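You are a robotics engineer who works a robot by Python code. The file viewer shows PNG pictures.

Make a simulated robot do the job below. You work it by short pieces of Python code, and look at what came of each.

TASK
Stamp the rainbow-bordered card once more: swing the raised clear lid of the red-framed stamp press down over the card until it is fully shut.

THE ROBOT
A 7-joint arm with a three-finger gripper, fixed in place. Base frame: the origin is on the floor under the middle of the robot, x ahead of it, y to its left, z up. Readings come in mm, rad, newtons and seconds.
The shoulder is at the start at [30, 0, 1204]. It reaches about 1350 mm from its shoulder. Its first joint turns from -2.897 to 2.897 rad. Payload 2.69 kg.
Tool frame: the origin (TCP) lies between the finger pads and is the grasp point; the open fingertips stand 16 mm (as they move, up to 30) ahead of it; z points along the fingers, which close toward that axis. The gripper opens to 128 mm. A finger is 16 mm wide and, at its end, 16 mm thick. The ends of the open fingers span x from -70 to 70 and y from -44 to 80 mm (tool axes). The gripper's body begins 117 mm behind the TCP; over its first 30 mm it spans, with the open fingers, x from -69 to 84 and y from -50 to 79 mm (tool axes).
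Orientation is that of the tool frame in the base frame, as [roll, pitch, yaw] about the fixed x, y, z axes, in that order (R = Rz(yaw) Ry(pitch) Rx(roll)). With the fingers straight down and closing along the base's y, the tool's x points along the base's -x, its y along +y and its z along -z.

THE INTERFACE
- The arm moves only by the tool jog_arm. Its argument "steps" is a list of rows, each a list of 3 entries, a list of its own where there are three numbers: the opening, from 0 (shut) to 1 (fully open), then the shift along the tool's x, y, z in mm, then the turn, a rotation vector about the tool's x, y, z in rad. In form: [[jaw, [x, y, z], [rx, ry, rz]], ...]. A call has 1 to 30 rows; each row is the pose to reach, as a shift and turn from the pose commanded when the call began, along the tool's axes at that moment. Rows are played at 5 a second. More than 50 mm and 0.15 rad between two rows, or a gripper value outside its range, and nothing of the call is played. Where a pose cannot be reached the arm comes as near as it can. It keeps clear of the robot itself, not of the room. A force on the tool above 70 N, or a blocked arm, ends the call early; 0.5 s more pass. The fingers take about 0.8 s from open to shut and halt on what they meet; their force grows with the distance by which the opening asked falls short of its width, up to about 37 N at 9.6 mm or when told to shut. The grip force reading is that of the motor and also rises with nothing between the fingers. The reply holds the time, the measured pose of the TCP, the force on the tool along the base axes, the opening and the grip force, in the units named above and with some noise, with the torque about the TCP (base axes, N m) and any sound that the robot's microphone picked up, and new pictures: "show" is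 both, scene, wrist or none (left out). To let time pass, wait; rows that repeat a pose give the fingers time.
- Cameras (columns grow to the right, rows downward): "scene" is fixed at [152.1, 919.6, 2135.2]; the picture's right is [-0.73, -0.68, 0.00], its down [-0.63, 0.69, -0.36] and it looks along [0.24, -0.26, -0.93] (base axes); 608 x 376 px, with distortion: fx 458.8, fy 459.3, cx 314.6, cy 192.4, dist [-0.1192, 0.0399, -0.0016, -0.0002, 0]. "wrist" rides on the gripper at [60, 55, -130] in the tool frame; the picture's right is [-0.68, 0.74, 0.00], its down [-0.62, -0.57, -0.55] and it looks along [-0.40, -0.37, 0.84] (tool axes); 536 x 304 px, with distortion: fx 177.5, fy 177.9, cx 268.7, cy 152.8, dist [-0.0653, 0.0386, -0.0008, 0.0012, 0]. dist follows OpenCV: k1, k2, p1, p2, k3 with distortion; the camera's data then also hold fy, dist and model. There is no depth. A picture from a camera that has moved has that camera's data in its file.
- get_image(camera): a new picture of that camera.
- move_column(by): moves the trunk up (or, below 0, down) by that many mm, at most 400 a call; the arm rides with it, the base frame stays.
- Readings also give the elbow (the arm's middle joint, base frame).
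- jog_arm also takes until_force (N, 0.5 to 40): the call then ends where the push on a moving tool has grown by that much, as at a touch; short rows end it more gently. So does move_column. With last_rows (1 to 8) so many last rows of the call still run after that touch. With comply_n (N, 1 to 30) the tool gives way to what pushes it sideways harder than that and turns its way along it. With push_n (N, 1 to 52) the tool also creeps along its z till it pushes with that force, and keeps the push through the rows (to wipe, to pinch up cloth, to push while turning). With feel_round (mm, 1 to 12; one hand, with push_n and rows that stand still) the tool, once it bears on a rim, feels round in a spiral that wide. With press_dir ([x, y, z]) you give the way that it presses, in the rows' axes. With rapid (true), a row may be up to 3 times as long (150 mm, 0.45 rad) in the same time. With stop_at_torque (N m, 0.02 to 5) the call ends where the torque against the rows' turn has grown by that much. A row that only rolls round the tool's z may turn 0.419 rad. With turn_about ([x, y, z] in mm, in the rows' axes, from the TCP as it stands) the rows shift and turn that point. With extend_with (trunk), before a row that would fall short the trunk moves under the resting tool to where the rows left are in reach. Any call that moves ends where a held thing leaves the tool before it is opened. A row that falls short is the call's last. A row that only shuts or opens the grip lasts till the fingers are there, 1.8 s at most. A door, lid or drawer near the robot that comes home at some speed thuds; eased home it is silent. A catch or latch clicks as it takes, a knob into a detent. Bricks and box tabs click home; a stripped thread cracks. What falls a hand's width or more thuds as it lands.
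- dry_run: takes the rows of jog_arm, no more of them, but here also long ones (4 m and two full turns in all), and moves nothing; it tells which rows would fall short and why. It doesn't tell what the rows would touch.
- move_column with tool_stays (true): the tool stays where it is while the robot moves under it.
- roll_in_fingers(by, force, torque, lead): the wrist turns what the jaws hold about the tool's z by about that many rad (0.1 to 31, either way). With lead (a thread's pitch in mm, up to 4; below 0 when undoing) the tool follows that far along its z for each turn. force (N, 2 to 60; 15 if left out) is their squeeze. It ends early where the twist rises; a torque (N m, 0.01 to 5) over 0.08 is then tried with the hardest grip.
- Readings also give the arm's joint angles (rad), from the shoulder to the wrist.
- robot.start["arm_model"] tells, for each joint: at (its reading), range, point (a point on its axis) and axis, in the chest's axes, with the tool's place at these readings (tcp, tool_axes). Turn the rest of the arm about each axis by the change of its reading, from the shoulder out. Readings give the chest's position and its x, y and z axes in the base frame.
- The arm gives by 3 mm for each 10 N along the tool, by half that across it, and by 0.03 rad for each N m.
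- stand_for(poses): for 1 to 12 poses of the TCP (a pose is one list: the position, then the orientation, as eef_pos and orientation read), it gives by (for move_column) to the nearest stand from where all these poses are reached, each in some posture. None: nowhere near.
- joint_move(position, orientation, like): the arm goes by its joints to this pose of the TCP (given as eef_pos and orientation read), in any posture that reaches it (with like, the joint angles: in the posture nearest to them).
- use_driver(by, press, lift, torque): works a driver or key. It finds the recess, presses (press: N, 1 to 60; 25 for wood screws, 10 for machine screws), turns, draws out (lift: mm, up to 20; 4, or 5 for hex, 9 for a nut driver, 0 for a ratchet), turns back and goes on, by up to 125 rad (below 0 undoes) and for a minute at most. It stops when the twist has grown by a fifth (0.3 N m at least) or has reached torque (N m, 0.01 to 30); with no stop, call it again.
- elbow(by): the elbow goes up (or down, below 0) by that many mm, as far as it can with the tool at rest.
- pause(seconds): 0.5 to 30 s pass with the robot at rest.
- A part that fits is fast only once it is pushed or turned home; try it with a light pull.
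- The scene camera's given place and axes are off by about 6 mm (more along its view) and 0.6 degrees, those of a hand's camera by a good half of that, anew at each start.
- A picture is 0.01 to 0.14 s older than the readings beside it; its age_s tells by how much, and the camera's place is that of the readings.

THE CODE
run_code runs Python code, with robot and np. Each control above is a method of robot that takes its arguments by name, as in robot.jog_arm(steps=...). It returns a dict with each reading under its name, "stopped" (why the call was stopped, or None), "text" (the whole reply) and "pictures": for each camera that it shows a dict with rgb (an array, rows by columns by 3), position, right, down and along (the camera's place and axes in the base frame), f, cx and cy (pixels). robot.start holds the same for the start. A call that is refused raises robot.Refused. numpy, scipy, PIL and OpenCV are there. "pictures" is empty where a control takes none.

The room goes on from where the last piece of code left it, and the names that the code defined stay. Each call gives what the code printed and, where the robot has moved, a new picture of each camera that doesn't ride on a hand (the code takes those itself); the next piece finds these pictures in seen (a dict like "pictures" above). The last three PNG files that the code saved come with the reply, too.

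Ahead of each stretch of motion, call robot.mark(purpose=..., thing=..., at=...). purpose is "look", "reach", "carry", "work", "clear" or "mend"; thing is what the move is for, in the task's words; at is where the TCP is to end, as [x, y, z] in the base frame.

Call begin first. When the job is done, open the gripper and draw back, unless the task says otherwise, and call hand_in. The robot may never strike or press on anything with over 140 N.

Request:
begin()

```text
The code runs in /workdir/runs/start0.
time_s: 0.0
eef_pos: [612.4, 334.4, 1168.7]
orientation: [3.141, 0.0, 3.141]
wrist_force: [0.5, 0.0, -1.1]
moment: [-0.01, 0.0, -0.04]
gripper_width: 127.9
finger_force: 0.0
joint angles: [-0.52, 0.133, 0.421, 1.592, 0.0, 0.997, 0.52]
elbow: [224.5, 106.6, 1689.1]
trunk travel left (down, up): [-151.0, 199.0]
chest position: [0.5, -0.4, 1203.7]
chest axes: [[1.0, 0.0, -0.0001], [0.0, 1.0, -0.0001], [0.0001, 0.0001, 1.0]]
at 0 s; pictures: scene
```

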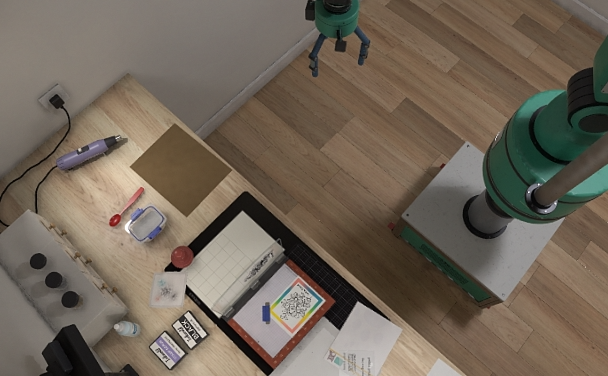

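```python
from PIL import Image
import cv2
print(robot.start.keys())
print(robot.start['text'])
print(robot.start['arm_model'])
s=robot.get_image(camera='scene'); w=robot.get_image(camera='wrist')
print(s.keys())
S=s['pictures']['scene']; W=w['pictures']['wrist']
for k,v in S.items():
    if k!='rgb': print(k,v)
for k,v in W.items():
    if k!='rgb': print(k,v)
Image.fromarray(S['rgb']).resize((1824,1128),Image.LANCZOS).save('s_full.png')
Image.fromarray(S['rgb']).crop((150,180,400,376)).resize((1500,1176),Image.LANCZOS).save('s_crop.png')
Image.fromarray(W['rgb']).resize((1608,912),Image.LANCZOS).save('w.png')
```

```text
dict_keys(['stopped', 'text', 'time_s', 'eef_pos', 'orientation', 'wrist_force', 'moment', 'gripper_width', 'finger_force', 'joint angles', 'elbow', 'trunk travel left (down, up)', 'chest position', 'chest axes', 'pictures', 'arm_model'])
time_s: 0.0
eef_pos: [612.4, 334.4, 1168.7]
orientation: [3.141, 0.0, 3.141]
wrist_force: [0.5, 0.0, -1.1]
moment: [-0.01, 0.0, -0.04]
gripper_width: 127.9
finger_force: 0.0
joint angles: [-0.52, 0.133, 0.421, 1.592, 0.0, 0.997, 0.52]
elbow: [224.5, 106.6, 1689.1]
trunk travel left (down, up): [-151.0, 199.0]
chest position: [0.5, -0.4, 1203.7]
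chest axes: [[1.0, 0.0, -0.0001], [0.0, 1.0, -0.0001], [0.0001, 0.0001, 1.0]]
{'at': [-0.52081, 0.13334, 0.41993, 1.59104, 0.0, 0.99711, 0.52063], 'range': [[-2.86234, 2.86234], [-1.46608, 2.05949], [-0.45379, 1.65806], [0.03491, 2.56563], [-2.86234, 2.86234], [-2.00713, 2.00713], [-3.00197, 3.00197]], 'point': [[29.9, -0.1, -177.7], [29.9, -0.1, 0.3], [61.7, 18.1, 273.4], [220.5, 109.2, 484.3], [360.3, 189.4, 433.8], [612.4, 334.0, 246.1], [612.4, 334.0, 176.1]], 'axis': [[0.0001, 0.0001, -1.0], [-0.4975, 0.8674, 0.0], [-0.4975, 0.8674, 0.0], [-0.4975, 0.8674, 0.0], [0.7287, 0.418, -0.5425], [-0.4976, 0.8674, 0.0], [0.0002, 0.0001, -1.0]], 'slides': [False, False, False, False, False, False, False], 'tcp': [612.5, 334.0, -33.9], 'tool_axes': [[-1.0, -0.0001, -0.0002], [-0.0001, 1.0, 0.0001], [0.0002, 0.0001, -1.0]]}
dict_keys(['stopped', 'text', 'taken', 'pictures'])
position [ 152.1  919.6 2135.2]
right [-0.7344 -0.6787  0.    ]
down [-0.6343  0.6865 -0.3555]
along [ 0.2413 -0.2611 -0.9347]
f 458.8
cx 314.6
cy 192.4
fy 459.3
dist [-0.1192  0.0399 -0.0016 -0.0002  0.    ]
model radial
age_s 0.096
position [ 553.   388.4 1298.7]
right [ 6.759e-01  7.369e-01 -2.000e-04]
down [ 0.6165 -0.5653  0.548 ]
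along [ 0.4037 -0.3705 -0.8365]
f 177.5
cx 268.7
cy 152.8
fy 177.9
dist [-0.0653  0.0386 -0.0008  0.0012  0.    ]
model radial
age_s 0.054
at 0 s; pictures: s_full.png, s_crop.png, w.png
```

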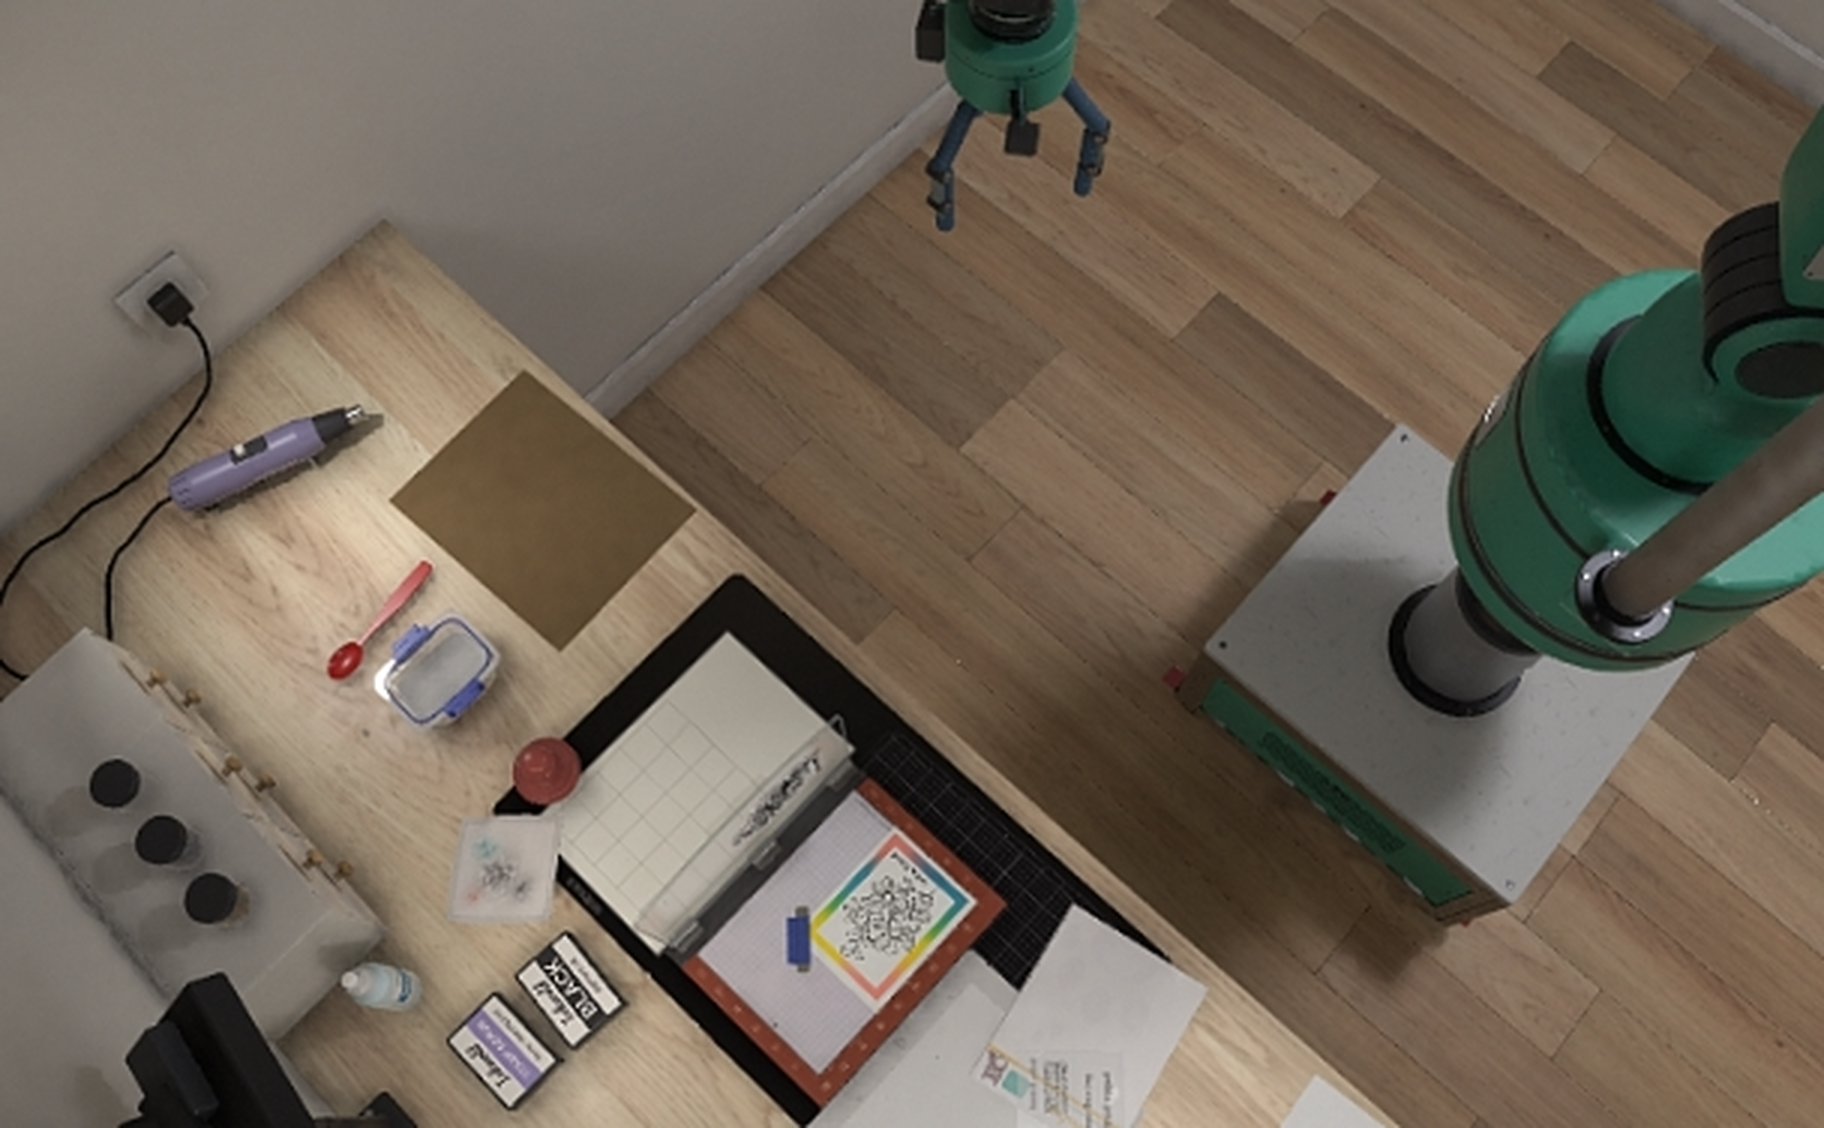

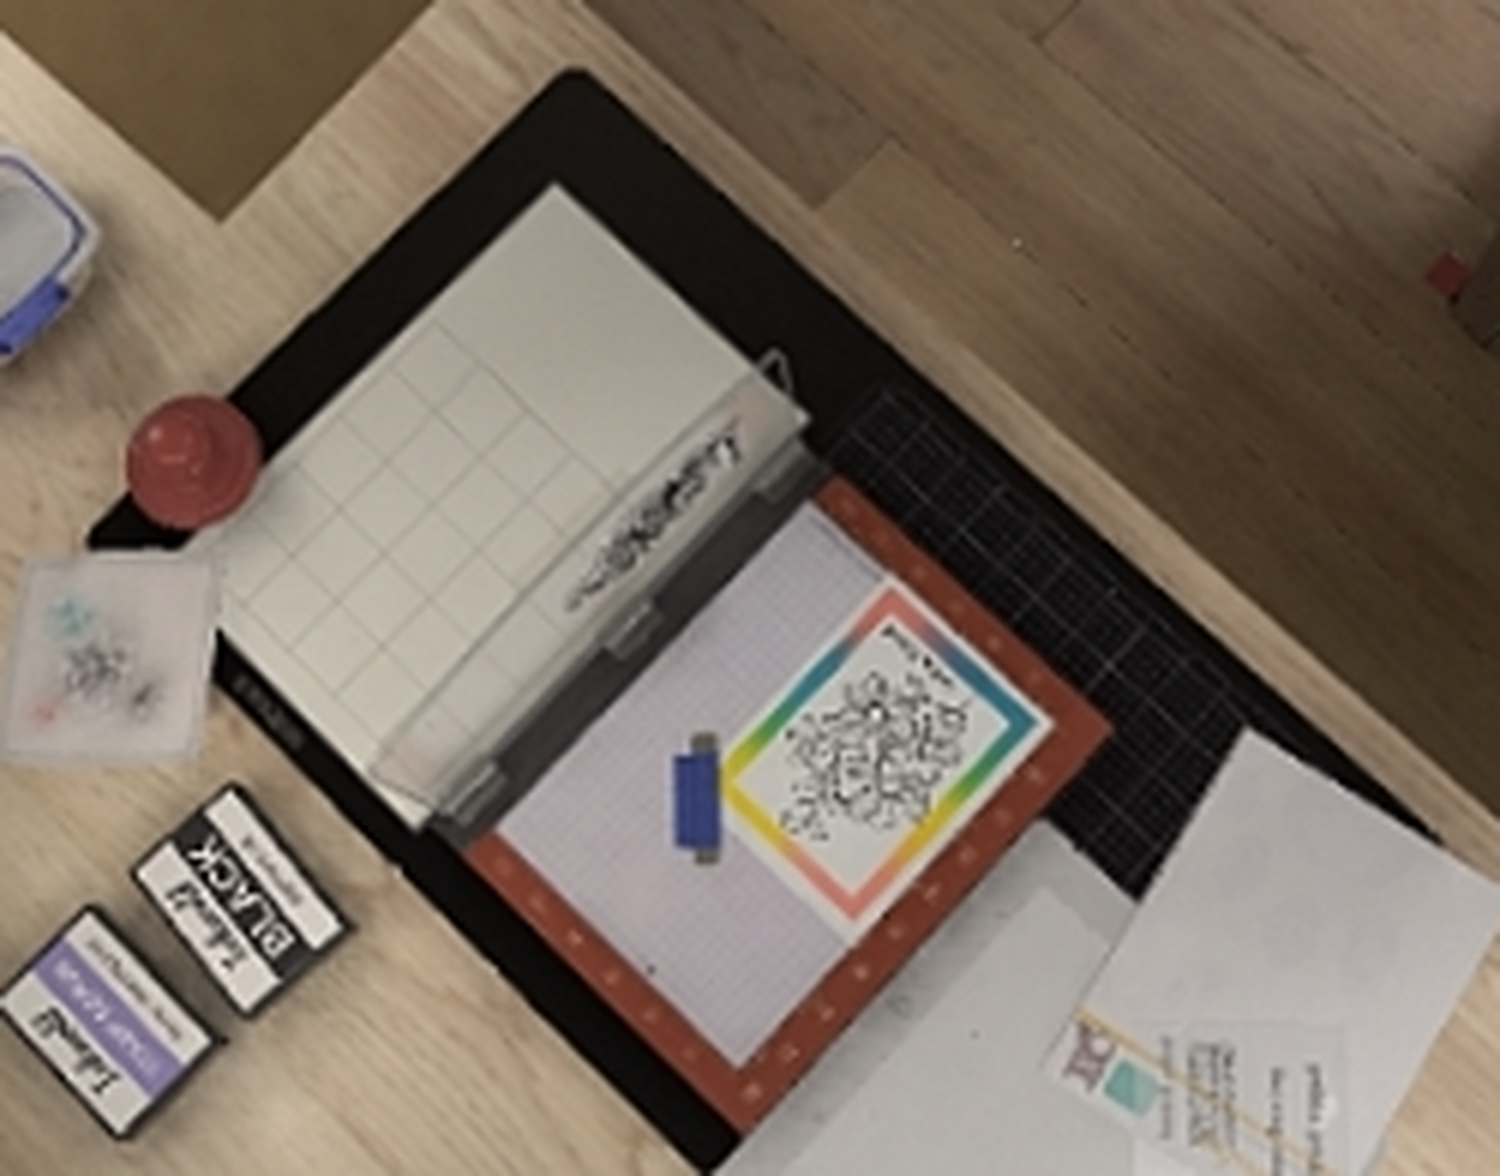

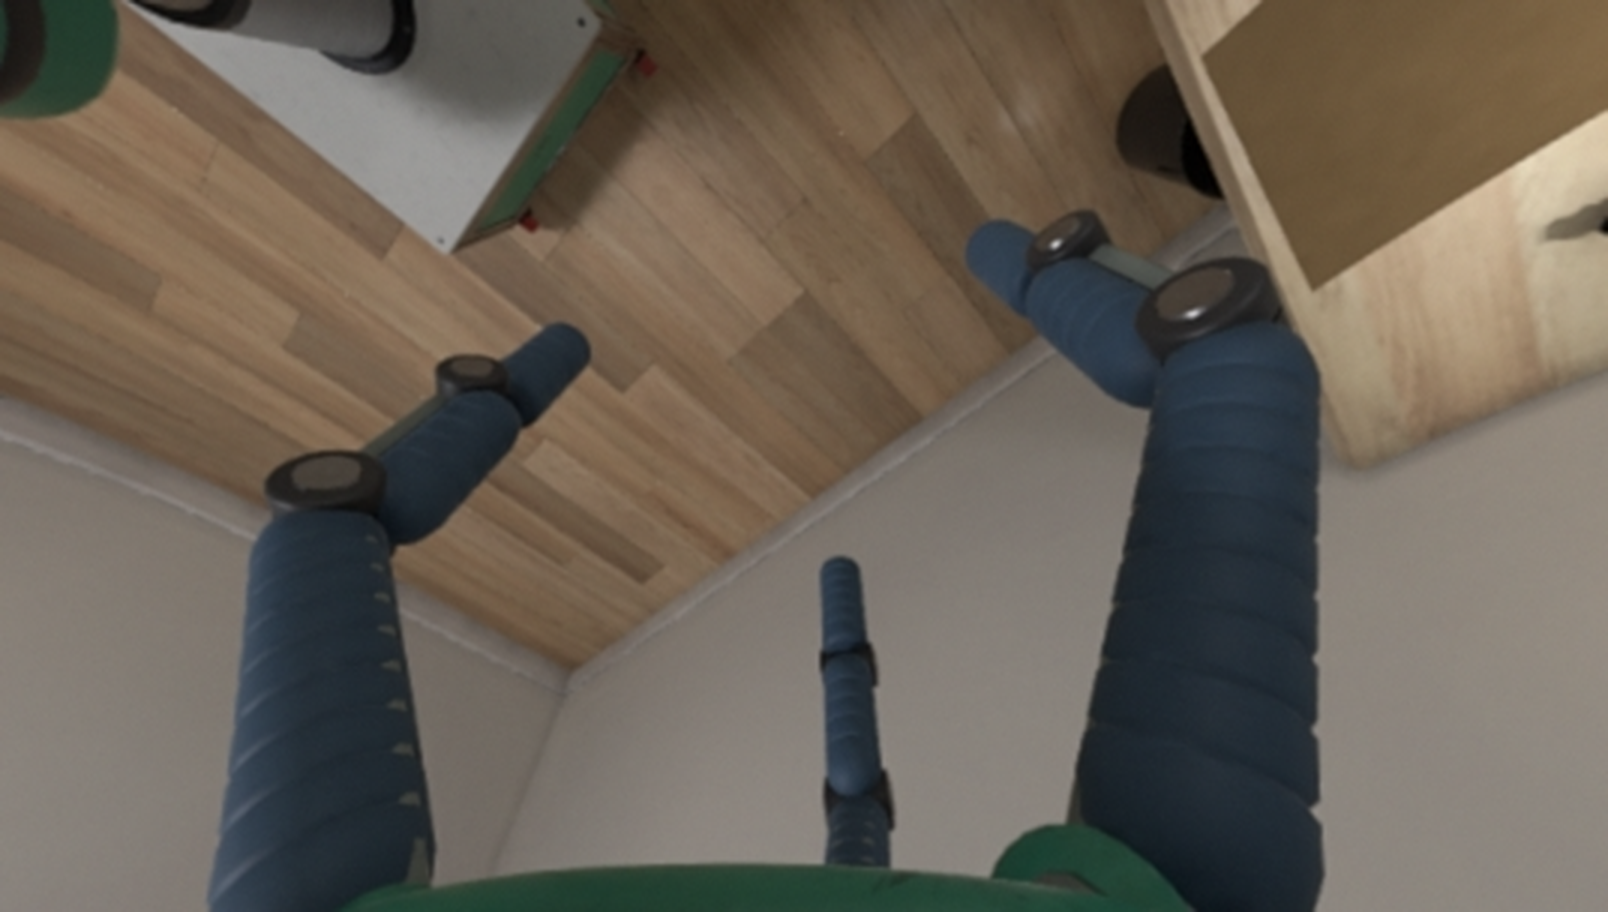

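```python
from scipy.spatial.transform import Rotation as Rot
def KD(C): return np.array([[C['f'],0,C['cx']],[0,C['fy'],C['cy']],[0,0,1.]]),np.array(C['dist'],float)
def RC(C): return np.array([C['right'],C['down'],C['along']],float).T
def ray(C,u,v):
    K,D=KD(C)
    p=cv2.undistortPointsIter(np.array([[[u,v]]],float),K,D,None,None,(3,100,1e-9))[0,0]
    d=RC(C)@np.array([p[0],p[1],1.]); return np.array(C['position'],float),d/np.linalg.norm(d)
def onz(C,u,v,z):
    o,d=ray(C,u,v); return o+d*(z-o[2])/d[2]
def proj(C,P):
    K,D=KD(C); P=np.atleast_2d(P).astype(float)
    q=(P-np.array(C['position']))@RC(C)
    return cv2.projectPoints(q,np.zeros(3),np.zeros(3),K,D)[0][:,0]
def tri(*rs):
    A=np.zeros((3,3));b=np.zeros(3)
    for o,d in rs:
        M=np.eye(3)-np.outer(d,d);A+=M;b+=M@o
    p=np.linalg.solve(A,b)
    return p,[float(np.linalg.norm(np.cross(p-o,d))) for o,d in rs]
def up(u,v,k,x0=0,y0=0): return ((u+.5)/k-.5+x0,(v+.5)/k-.5+y0)
np.set_printoptions(precision=1,suppress=True)
for a,b in [((523,370),(1312,290)),((696,511),(1203,55)),((385,219),(1358,468))]:
    print(tri(ray(S,*up(*a,3)),ray(W,*up(*b,3))))
def avg(cam,n=8):
    ps=[robot.get_image(camera=cam)['pictures'][cam] for i in range(n)]
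    C=dict(ps[-1]); C['rgb']=np.mean([p['rgb'].astype(float) for p in ps],0).round().astype(np.uint8); return C
S0=avg('scene',12)
def crop(C,box,k,name,gain=1):
    im=Image.fromarray(np.clip(C['rgb']*float(gain),0,255).astype(np.uint8)).crop(box); im.resize((im.width*k,im.height*k),Image.BICUBIC).save(name)
crop(S0,(245,225,315,295),16,'a.png',1.3)
crop(S0,(195,275,265,345),16,'b.png',1.3)
```

```text
(array([1035.7,  677.4,  743.7]), [9.960270382730346, 9.96027038273054])
(array([752.5, 661. , 754.6]), [9.270528512214407, 9.27052851221454])
(array([1334.8,  657.2,  736.8]), [10.29211334027249, 10.29211334027224])
at 0 s; pictures: a.png, b.png
```

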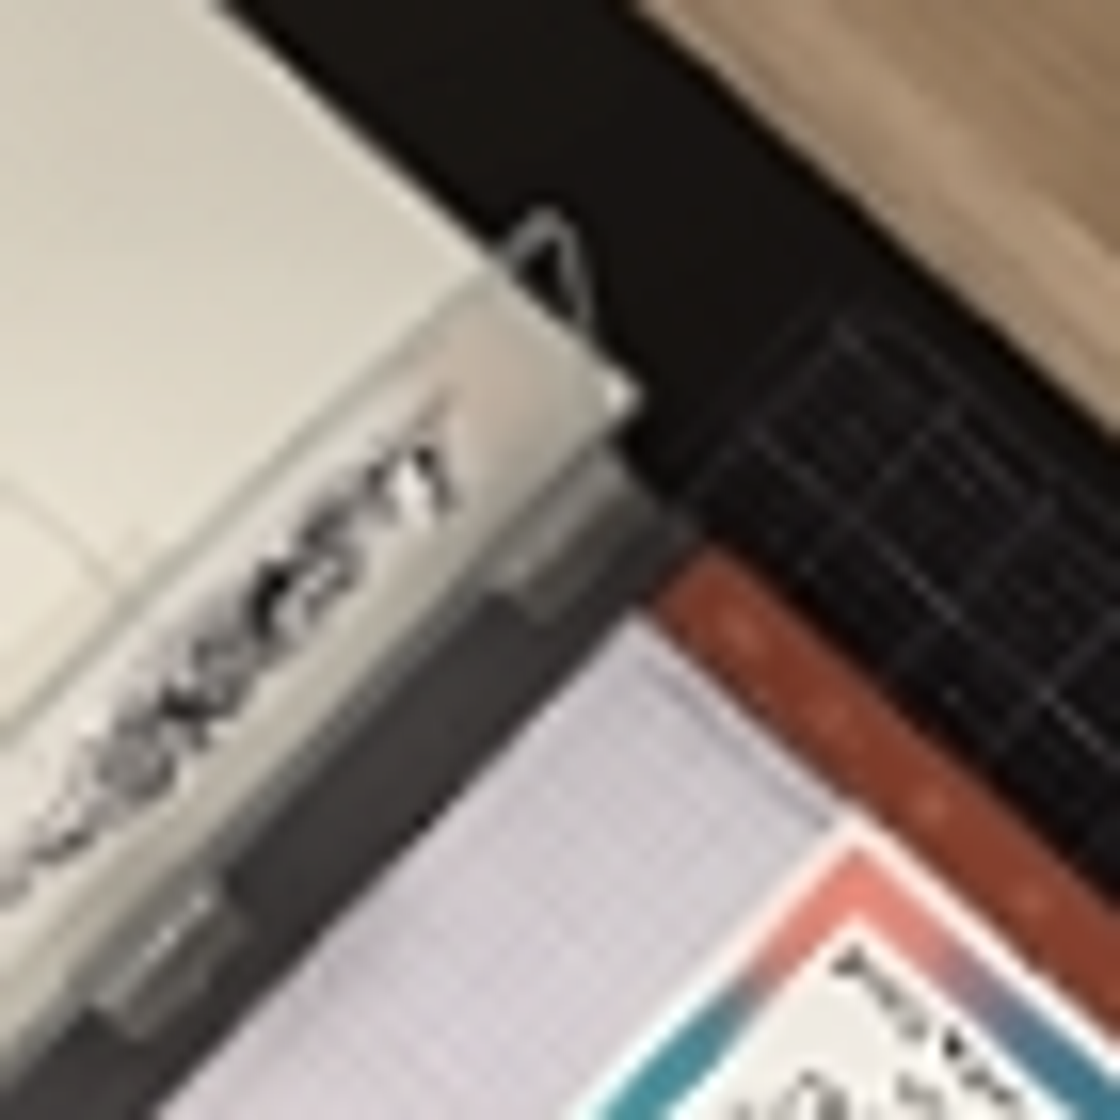

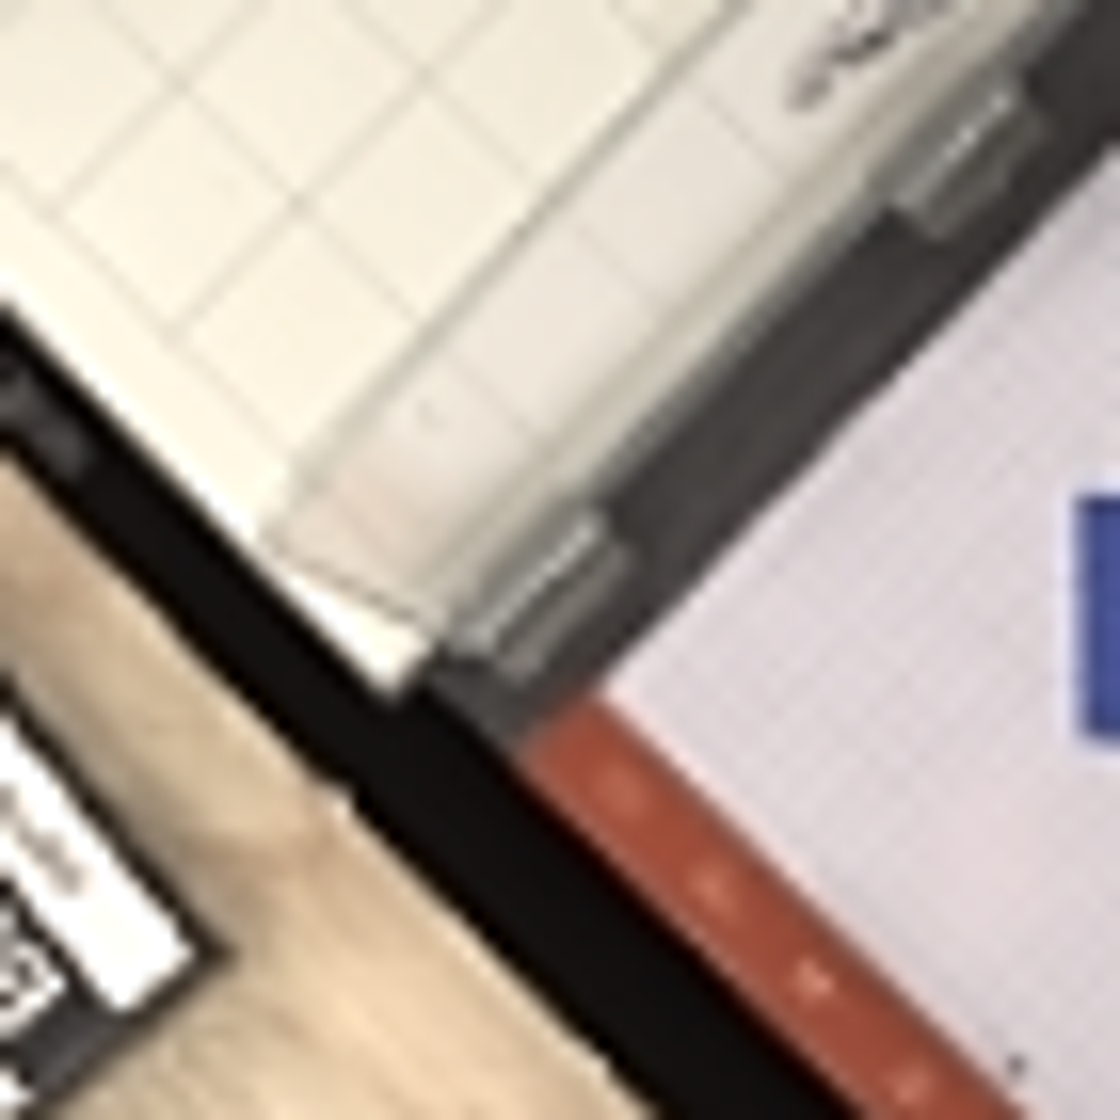

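```python
A=lambda u,v:up(u,v,16,245,225); B=lambda u,v:up(u,v,16,195,275); Cc=lambda u,v:up(u,v,6,150,180)
pts=dict(redH0=A(715,542),redH1=B(515,755),redF0=Cc(1113,731),redF1=Cc(742,1140),h0=A(550,520),hm=A(165,935),h1=B(540,580),inH0=A(635,615),inH1=B(598,690),inF1=Cc(738,1070),inF0=Cc(1056,720))
for k,v in pts.items(): print(k,onz(S,*v,765))
for k,v in dict(t0=A(552,208),t1=B(255,540)).items():
    for z in [900,920,940,960,980]: print(k,onz(S,*v,z))
print('knob',onz(S,*Cc(193,462),770))
```

```text
redH0 [416.9 746.7 765. ]
redH1 [ 420.1 1008.3  765. ]
redF0 [228.  748.5 765. ]
redF1 [ 227.4 1010.9  765. ]
h0 [442.9 765.  765. ]
hm [440.5 871.  765. ]
h1 [439.5 983.  765. ]
inH0 [418.3 767.2 765. ]
inH1 [417.4 989.6 765. ]
inF1 [251.1 989.2 765. ]
inF0 [252.2 763.5 765. ]
t0 [452.6 740.3 900. ]
t0 [447.7 743.2 920. ]
t0 [442.8 746.1 940. ]
t0 [438. 749. 960.]
t0 [433.1 751.9 980. ]
t1 [ 450.6 1005.1  900. ]
t1 [ 445.8 1003.7  920. ]
t1 [ 441.  1002.3  940. ]
t1 [ 436.1 1001.   960. ]
t1 [431.3 999.6 980. ]
knob [660.4 968.3 770. ]
at 0 s; pictures: none, as the robot has not moved
```

```python
def Rof(o): return Rot.from_euler('xyz',o).as_matrix()
def RA(phi,sgn=1):
    z=np.array([np.sin(phi),0,-np.cos(phi)]); y=sgn*np.array([np.cos(phi),0,np.sin(phi)]); x=np.cross(y,z)
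    return np.array([x,y,z]).T
cmdP=np.array(robot.start['eef_pos'],float); cmdR=Rof(robot.start['orientation'])
def rows(path,P0=None,R0=None):
    P0=cmdP if P0 is None else P0; R0=cmdR if R0 is None else R0
    return [[float(j),(R0.T@(np.array(p)-P0)).tolist(),Rot.from_matrix(R0.T@R).as_rotvec().tolist()] for j,p,R in path]
for sgn in (1,-1):
    path=[(0.3,[440,875,1080],RA(0,sgn))]
    for th,ph in [(90,0),(70,20),(50,38),(30,50),(15,55),(5,55)]:
        t=np.radians(th); path.append((0.3,[440-205*np.cos(t),875,765+205*np.sin(t)],RA(np.radians(ph),sgn)))
    r=robot.dry_run(steps=rows(path)); print(sgn,r)
AM=robot.start['arm_model']
def fk(q,chest=np.array([0.5,-0.4,1203.7])):
    T=np.eye(4); ps=[]
    for i in range(7):
        a=np.array(AM['axis'][i]);a=a/np.linalg.norm(a);p=np.array(AM['point'][i])
        ps.append((T@np.r_[p,1])[:3]+chest)
        R=Rot.from_rotvec(a*(q[i]-AM['at'][i])).as_matrix(); M=np.eye(4);M[:3,:3]=R;M[:3,3]=p-R@p;T=T@M
    return (T@np.r_[AM['tcp'],1])[:3]+chest,T[:3,:3]@np.array(AM['tool_axes']).T,ps
from scipy.optimize import least_squares
def ik(P,R,q0):
    f=lambda q:np.r_[(fk(q)[0]-P)/100,Rot.from_matrix(fk(q)[1].T@R).as_rotvec()*3,0.02*(q-q0)]
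    return least_squares(f,q0).x
for sgn in (1,-1):
    q=np.array(AM['at'])
    for s_ in np.linspace(0,1,6):
        q=ik(cmdP+(np.array([440,875,1080])-cmdP)*s_,cmdR@Rot.from_rotvec([0,0,sgn*s_*np.pi/2]).as_matrix(),q)
    for th,ph in [(90,0),(70,20),(50,38),(30,50),(15,55),(5,55)]:
        t=np.radians(th); q=ik(np.array([440-205*np.cos(t),875,765+205*np.sin(t)]),RA(np.radians(ph),sgn),q); print(sgn,th,ph,[round(x,2) for x in q.tolist()],fk(q)[2][5])
```

```text
1 {'stopped': None, 'text': 'would fall short: row 4, 5, 6, 7 (row 4: joint 4, 7 at its end (1 is at the shoulder); short by 61.0 mm and 0.297 rad; no clear posture reaches the last pose from here; with extend_with the robot looks for a place from which the rows are in reach)', 'would fall short': 'row 4, 5, 6, 7 (row 4: joint 4, 7 at its end (1 is at the shoulder); short by 61.0 mm and 0.297 rad; no clear posture reaches the last pose from here; with extend_with the robot looks for a place from which the rows are in reach)', 'pictures': {}}
-1 {'stopped': None, 'text': "would fall short: row 4, 5, 6, 7 (row 4: the arm would meet the robot's body; short by 19.0 mm and 0.087 rad; no clear posture reaches the last pose from here; with extend_with the robot looks for a place from which the rows are in reach)", 'would fall short': "row 4, 5, 6, 7 (row 4: the arm would meet the robot's body; short by 19.0 mm and 0.087 rad; no clear posture reaches the last pose from here; with extend_with the robot looks for a place from which the rows are in reach)", 'pictures': {}}
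1 90 0 [-1.13, 0.92, 0.25, 0.86, 0.0, 1.11, 2.7] [ 440.   875.1 1250. ]
1 70 20 [-1.3, 0.77, 0.39, 1.01, -0.43, 0.92, 3.12] [ 274.2  875.1 1220.8]
1 50 38 [-1.45, 0.77, 0.5, 1.01, -0.84, 0.96, 3.56] [ 135.9  875.1 1142.7]
1 30 50 [-1.55, 0.86, 0.55, 0.95, -1.05, 1.08, 3.8] [  48.   875.1 1047.5]
1 15 55 [-1.59, 0.96, 0.56, 0.89, -1.12, 1.14, 3.89] [ 12.6 875.1 978.7]
1 5 55 [-1.6, 1.02, 0.56, 0.85, -1.13, 1.14, 3.91] [  6.4 875.1 943.5]
-1 90 0 [-1.13, 0.92, 0.25, 0.86, 0.0, 1.11, -0.44] [ 440.  875. 1250.]
-1 70 20 [-1.3, 0.77, 0.39, 1.01, -0.43, 0.92, -0.02] [ 274.1  875.  1220.8]
-1 50 38 [-1.45, 0.77, 0.51, 1.01, -0.84, 0.96, 0.42] [ 135.8  875.  1142.7]
-1 30 50 [-1.55, 0.86, 0.56, 0.95, -1.05, 1.08, 0.66] [  48.   875.  1047.5]
-1 15 55 [-1.59, 0.96, 0.56, 0.89, -1.12, 1.14, 0.75] [ 12.6 875.  978.6]
-1 5 55 [-1.6, 1.02, 0.56, 0.85, -1.13, 1.14, 0.77] [  6.4 875.  943.4]
at 0 s; pictures: scene
```

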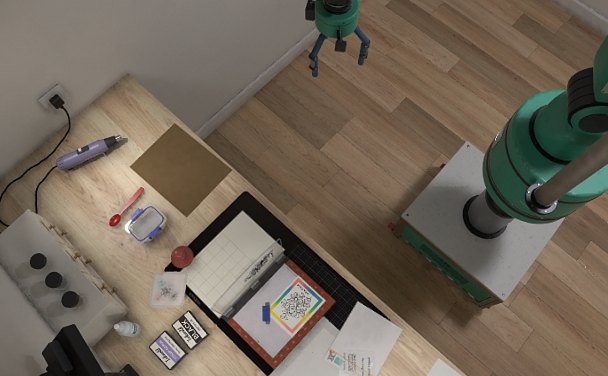

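```python
def RS(th,al,sx=0.):
    th,al=np.radians([th,al]); z=np.array([sx,np.cos(al),-np.sin(al)]); z/=np.linalg.norm(z)
    n=np.array([np.sin(th),0,np.cos(th)]); y=n-z*(n@z); y/=np.linalg.norm(y)
    return np.array([np.cross(y,z),y,z]).T
for al in (30,45):
  for rad in (150,175):
    path=[(0.25,[438,660,1030],RS(90,al))]
    for th in [90,70,50,30,15,3]:
        t=np.radians(th); path.append((0.25,[440-rad*np.cos(t),750,770+rad*np.sin(t)],RS(th,al)))
    path.append((0.25,[440-rad,715,790],RS(0,al)))
    path.append((0.1,[440-rad,790,800],RS(0,70)))
    print(al,rad,robot.dry_run(steps=rows(path))['text'])
    q=np.array(AM['at'])
    for j,p,R in path:
        q=ik(np.array(p),R,q); print('   ',[round(x,2) for x in q.tolist()],fk(q)[2][5])
for x in (300,270,250,230,210,190):
    print(x,robot.dry_run(steps=rows([(0.2,[x,850,800],RS(0,89))]))['text'])
```

```text
30 150 every row is in reach
    [-0.8, 0.09, 0.94, 1.58, 2.0, 0.73, 0.57] [ 438.1  417.5 1170.1]
    [-0.89, 0.35, 0.97, 1.33, 2.15, 0.71, 0.47] [ 440.   507.5 1060. ]
    [-0.96, 0.27, 1.08, 1.32, 2.25, 0.7, 0.11] [ 388.7  507.5 1051. ]
    [-1.02, 0.23, 1.2, 1.28, 2.36, 0.7, -0.28] [ 343.6  507.5 1025. ]
    [-1.07, 0.23, 1.31, 1.2, 2.45, 0.71, -0.69] [310.1 507.5 985. ]
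    [-1.09, 0.26, 1.39, 1.12, 2.49, 0.72, -1.01] [295.1 507.5 948.8]
    [-1.1, 0.3, 1.43, 1.04, 2.51, 0.73, -1.26] [290.2 507.5 917.9]
    [-1.07, 0.22, 1.47, 1.11, 2.49, 0.76, -1.34] [289.9 472.5 930. ]
    [-1.21, 0.34, 1.25, 0.81, 3.44, -0.42, -2.18] [ 289.9  694.3 1063.1]
30 175 would fall short: row 9 (row 9: the arm can't take that pose from this posture; short by 5.0 mm and 0.035 rad; another posture of the arm reaches the last pose; with extend_with the robot looks for a place from which the rows are in reach)
    [-0.8, 0.09, 0.94, 1.58, 2.0, 0.73, 0.57] [ 438.1  417.5 1170.1]
    [-0.89, 0.32, 0.95, 1.36, 2.13, 0.7, 0.5] [ 440.   507.5 1085. ]
    [-0.97, 0.22, 1.08, 1.35, 2.25, 0.68, 0.13] [ 380.2  507.5 1074.5]
    [-1.04, 0.17, 1.21, 1.31, 2.38, 0.68, -0.27] [ 327.5  507.5 1044.1]
    [-1.1, 0.18, 1.33, 1.23, 2.49, 0.7, -0.7] [288.4 507.5 997.5]
    [-1.13, 0.22, 1.41, 1.14, 2.54, 0.72, -1.03] [270.9 507.5 955.3]
    [-1.14, 0.28, 1.46, 1.05, 2.57, 0.73, -1.29] [265.2 507.5 919.2]
    [-1.11, 0.19, 1.5, 1.12, 2.55, 0.76, -1.36] [264.9 472.5 930. ]
    [-1.25, 0.33, 1.26, 0.83, 3.42, -0.4, -2.14] [ 264.9  694.3 1063.1]
45 150 every row is in reach
    [-0.85, 0.08, 0.86, 1.55, 1.55, 0.49, 1.04] [ 438.1  462.1 1228.1]
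    [-0.93, 0.31, 0.94, 1.28, 1.72, 0.44, 0.93] [ 440.  552. 1118.]
    [-1.0, 0.2, 1.11, 1.23, 1.79, 0.41, 0.65] [ 388.7  552.1 1109. ]
    [-1.06, 0.1, 1.31, 1.12, 1.86, 0.37, 0.35] [ 343.6  552.1 1082.9]
    [-1.1, 0.04, 1.54, 0.94, 1.88, 0.34, 0.01] [ 310.1  552.1 1043. ]
    [-1.12, 0.03, 1.7, 0.77, 1.86, 0.32, -0.27] [ 295.1  552.  1006.8]
    [-1.13, 0.06, 1.82, 0.61, 1.82, 0.32, -0.51] [290.2 552.  975.9]
    [-1.11, -0.07, 1.9, 0.66, 1.8, 0.33, -0.58] [290. 517. 988.]
    [-1.21, 0.32, 1.33, 0.73, 0.28, 0.45, 0.98] [ 290.   694.2 1063.1]
45 175 every row is in reach
    [-0.85, 0.08, 0.86, 1.55, 1.55, 0.49, 1.04] [ 438.1  462.1 1228.1]
    [-0.93, 0.29, 0.9, 1.32, 1.67, 0.44, 0.98] [ 440.  552. 1143.]
    [-1.01, 0.16, 1.09, 1.27, 1.76, 0.4, 0.69] [ 380.2  552.1 1132.5]
    [-1.08, 0.05, 1.32, 1.15, 1.84, 0.36, 0.38] [ 327.5  552.1 1102.1]
    [-1.13, -0.02, 1.57, 0.95, 1.88, 0.32, 0.04] [ 288.4  552.1 1055.5]
    [-1.16, -0.02, 1.76, 0.75, 1.86, 0.3, -0.24] [ 270.9  552.  1013.3]
    [-1.17, 0.01, 1.89, 0.57, 1.83, 0.29, -0.48] [265.2 552.  977.2]
    [-1.15, -0.13, 1.97, 0.63, 1.8, 0.3, -0.55] [265. 517. 988.]
    [-1.25, 0.28, 1.41, 0.68, 0.25, 0.46, 1.04] [ 265.   694.2 1063.1]
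300 every row is in reach
270 every row is in reach
250 every row is in reach
230 every row is in reach
210 every row is in reach
190 every row is in reach
at 0 s; pictures: scene
```

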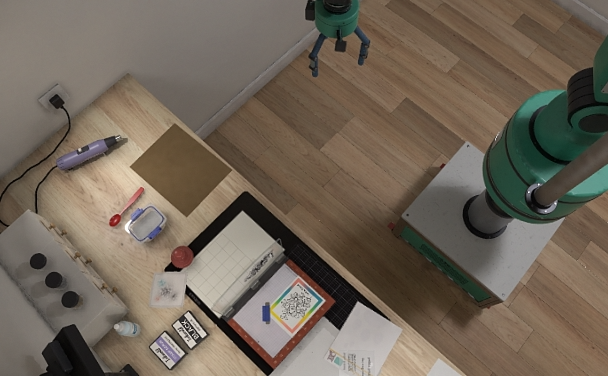

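```python
from scipy.spatial.transform import Slerp
cmdJ=1.0
def ease(n):
    s=np.arange(1,n+1)/n; return 0.5-0.5*np.cos(np.pi*s)
def line(j,P,R,n):
    sl=Slerp([0,1],Rot.from_matrix([cmdR,R]))
    return [(cmdJ+(j-cmdJ)*s,cmdP+(np.array(P,float)-cmdP)*s,sl(min(s,1)).as_matrix()) for s in ease(n)]
def go(path,**kw):
    global cmdP,cmdR,cmdJ,last
    last=robot.jog_arm(steps=rows(path),**kw)
    cmdJ,cmdP,cmdR=path[-1][0],np.array(path[-1][1],float),path[-1][2]
    print(last['text']); print('stopped',last['stopped'],'err',np.array(last['eef_pos'])-cmdP,np.degrees(Rot.from_matrix(Rof(last['orientation'])@cmdR.T).as_rotvec()))
    return last
P1=[436,665,1010]
path=line(0.35,P1,RS(90,40),20)
d=robot.dry_run(steps=rows(path))['text']; print(d)
if d.startswith('every'):
    robot.mark(purpose='reach',thing='clear lid of the stamp press',at=P1)
    go(path)
    W1=avg('wrist',8); S1=avg('scene',8); r1=last
    crop(W1,(0,0,536,304),3,'w.png'); crop(S1,(180,130,420,376),5,'s.png')
```

```text
every row is in reach
time_s: 4.5
eef_pos: [436.1, 663.9, 1010.7]
orientation: [-3.137, -0.873, 1.565]
wrist_force: [-0.6, 0.0, 0.4]
moment: [0.0, -0.01, 0.03]
gripper_width: 45.2
finger_force: 0.0
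joint angles: [-0.836, 0.134, 0.843, 1.588, 1.81, 0.559, 0.766]
elbow: [223.5, 214.2, 1592.6]
joints allow a turn about the tool's z of: [2.443, -4.363]
trunk travel left (down, up): [-151.0, 199.0]
chest position: [0.4, -0.4, 1203.7]
chest axes: [[1.0, 0.0, 0.0], [0.0, 1.0, -0.0001], [0.0, 0.0001, 1.0]]
stopped None err [ 0.1 -1.1  0.7] [ 0.   0.2 -0.1]
at 5 s; pictures: scene, w.png, s.png
```

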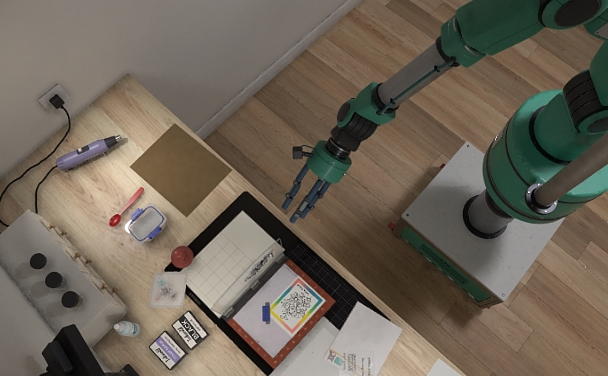

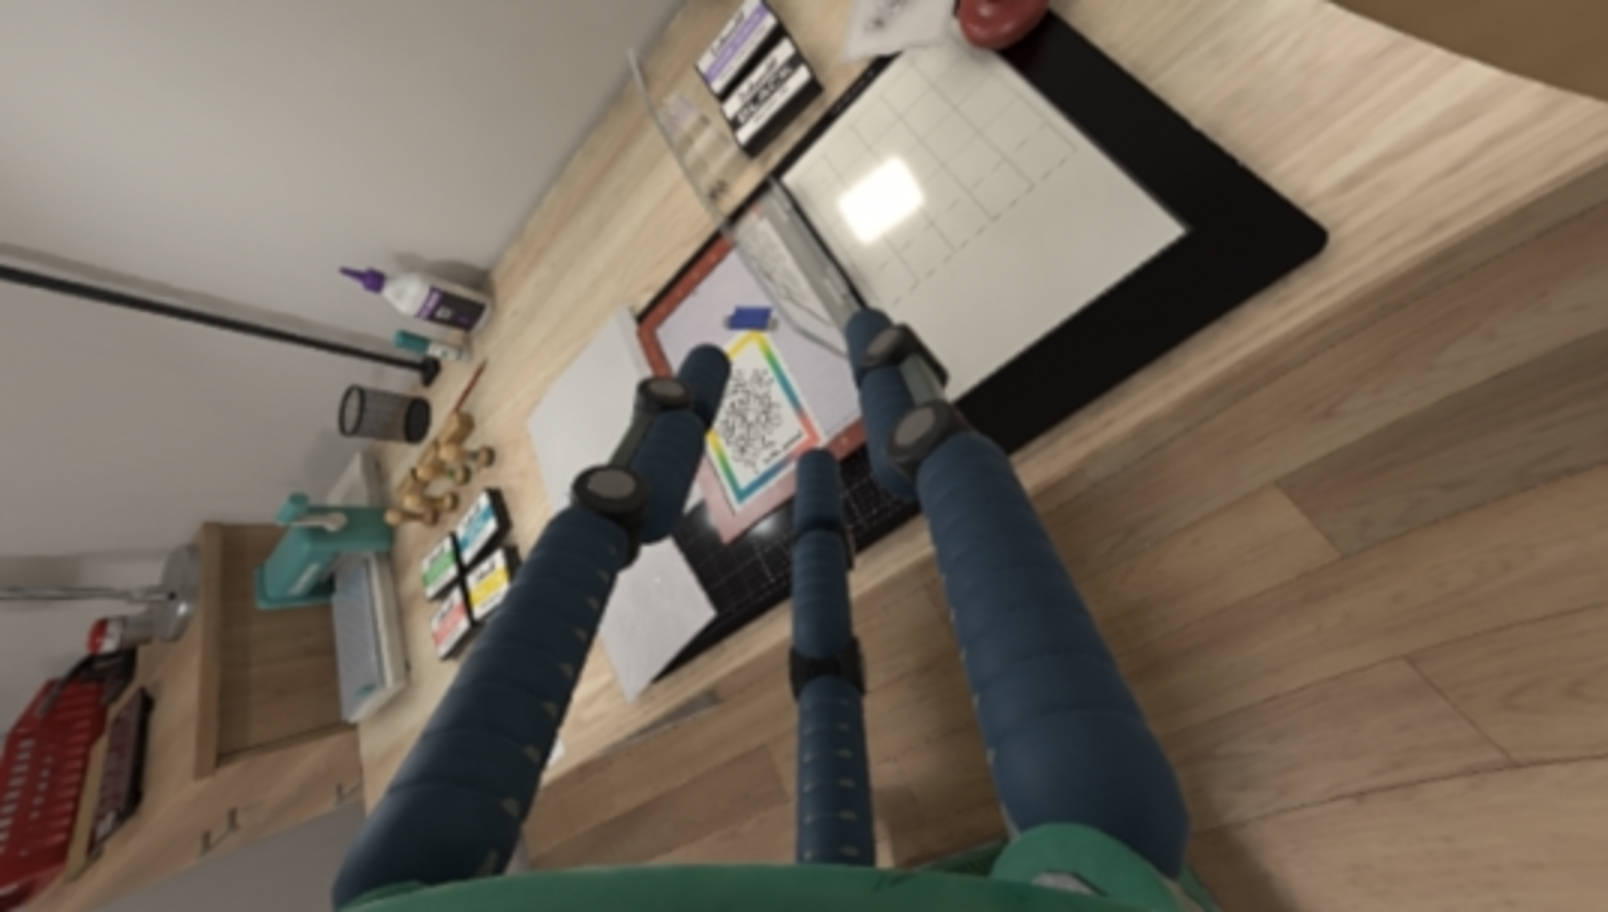

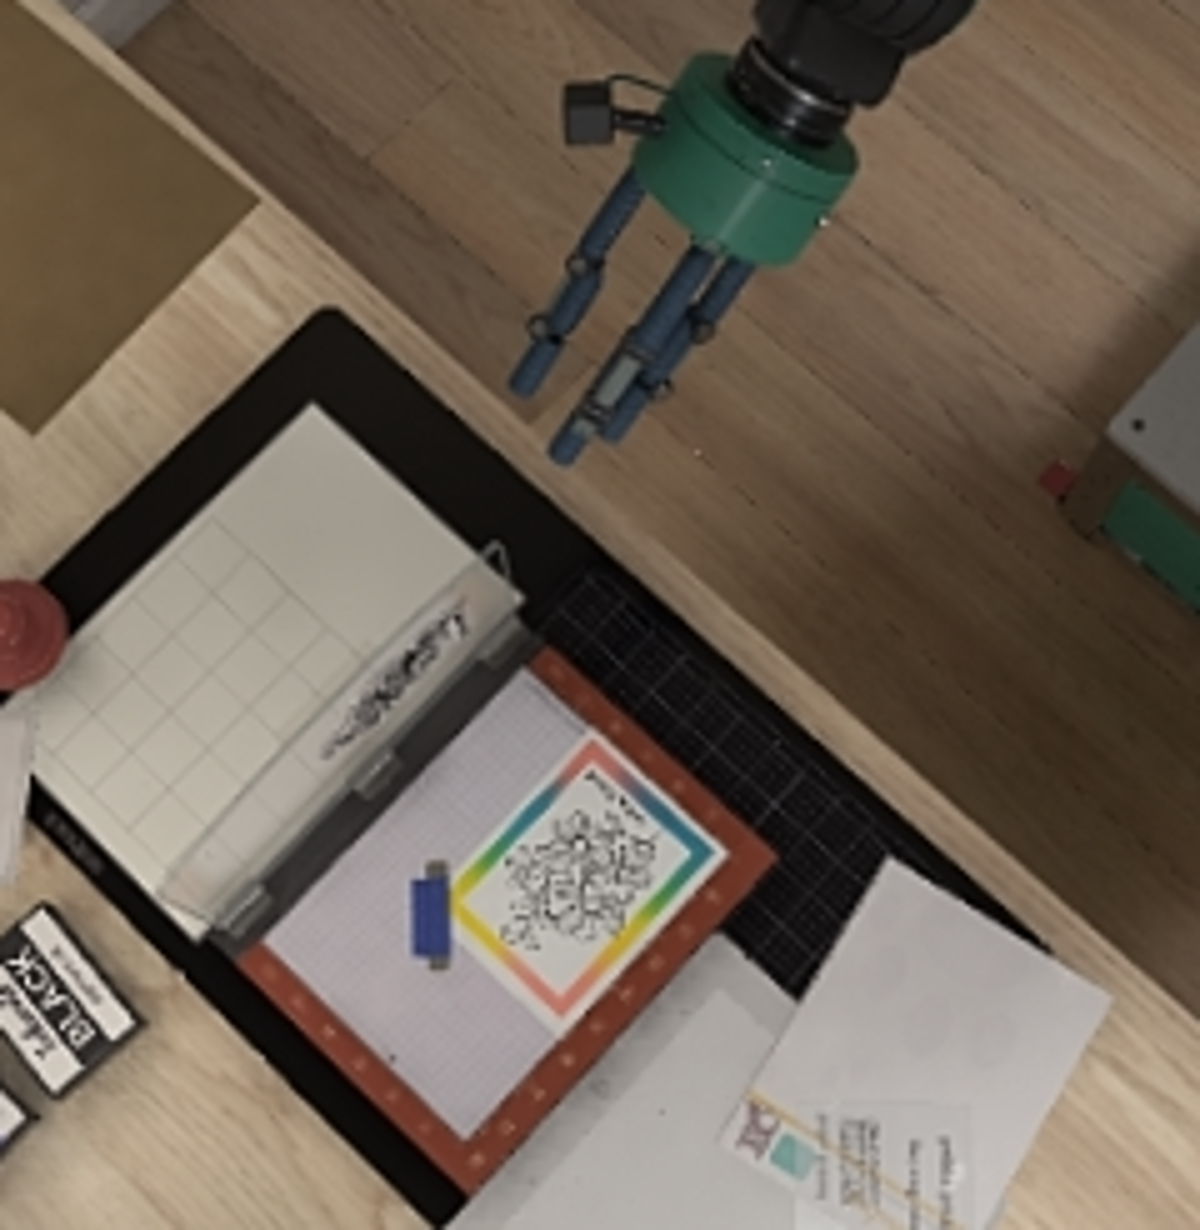

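```python
crop(W1,(200,80,320,200),10,'a.png',1.2); crop(W1,(195,0,315,120),10,'b.png',1.2); crop(S1,(270,180,330,240),16,'c.png',1.6)
print({k:v for k,v in W1.items() if k!='rgb'}); print({k:v for k,v in S1.items() if k!='rgb'})
```

```text
{'position': array([ 491.6,  602.2, 1140.6]), 'right': array([ 0.7, -0.4, -0.5]), 'down': array([-0.6, -0.8, -0.1]), 'along': array([-0.4,  0.4, -0.8]), 'f': 177.5, 'cx': 268.7, 'cy': 152.8, 'fy': 177.9, 'dist': array([-0.1,  0. , -0. ,  0. ,  0. ]), 'model': 'radial', 'age_s': 0.051}
{'position': array([ 152.1,  919.6, 2135.2]), 'right': array([-0.7, -0.7,  0. ]), 'down': array([-0.6,  0.7, -0.4]), 'along': array([ 0.2, -0.3, -0.9]), 'f': 458.8, 'cx': 314.6, 'cy': 192.4, 'fy': 459.3, 'dist': array([-0.1,  0. , -0. , -0. ,  0. ]), 'model': 'radial', 'age_s': 0.06}
at 5 s; pictures: a.png, b.png, c.png
```

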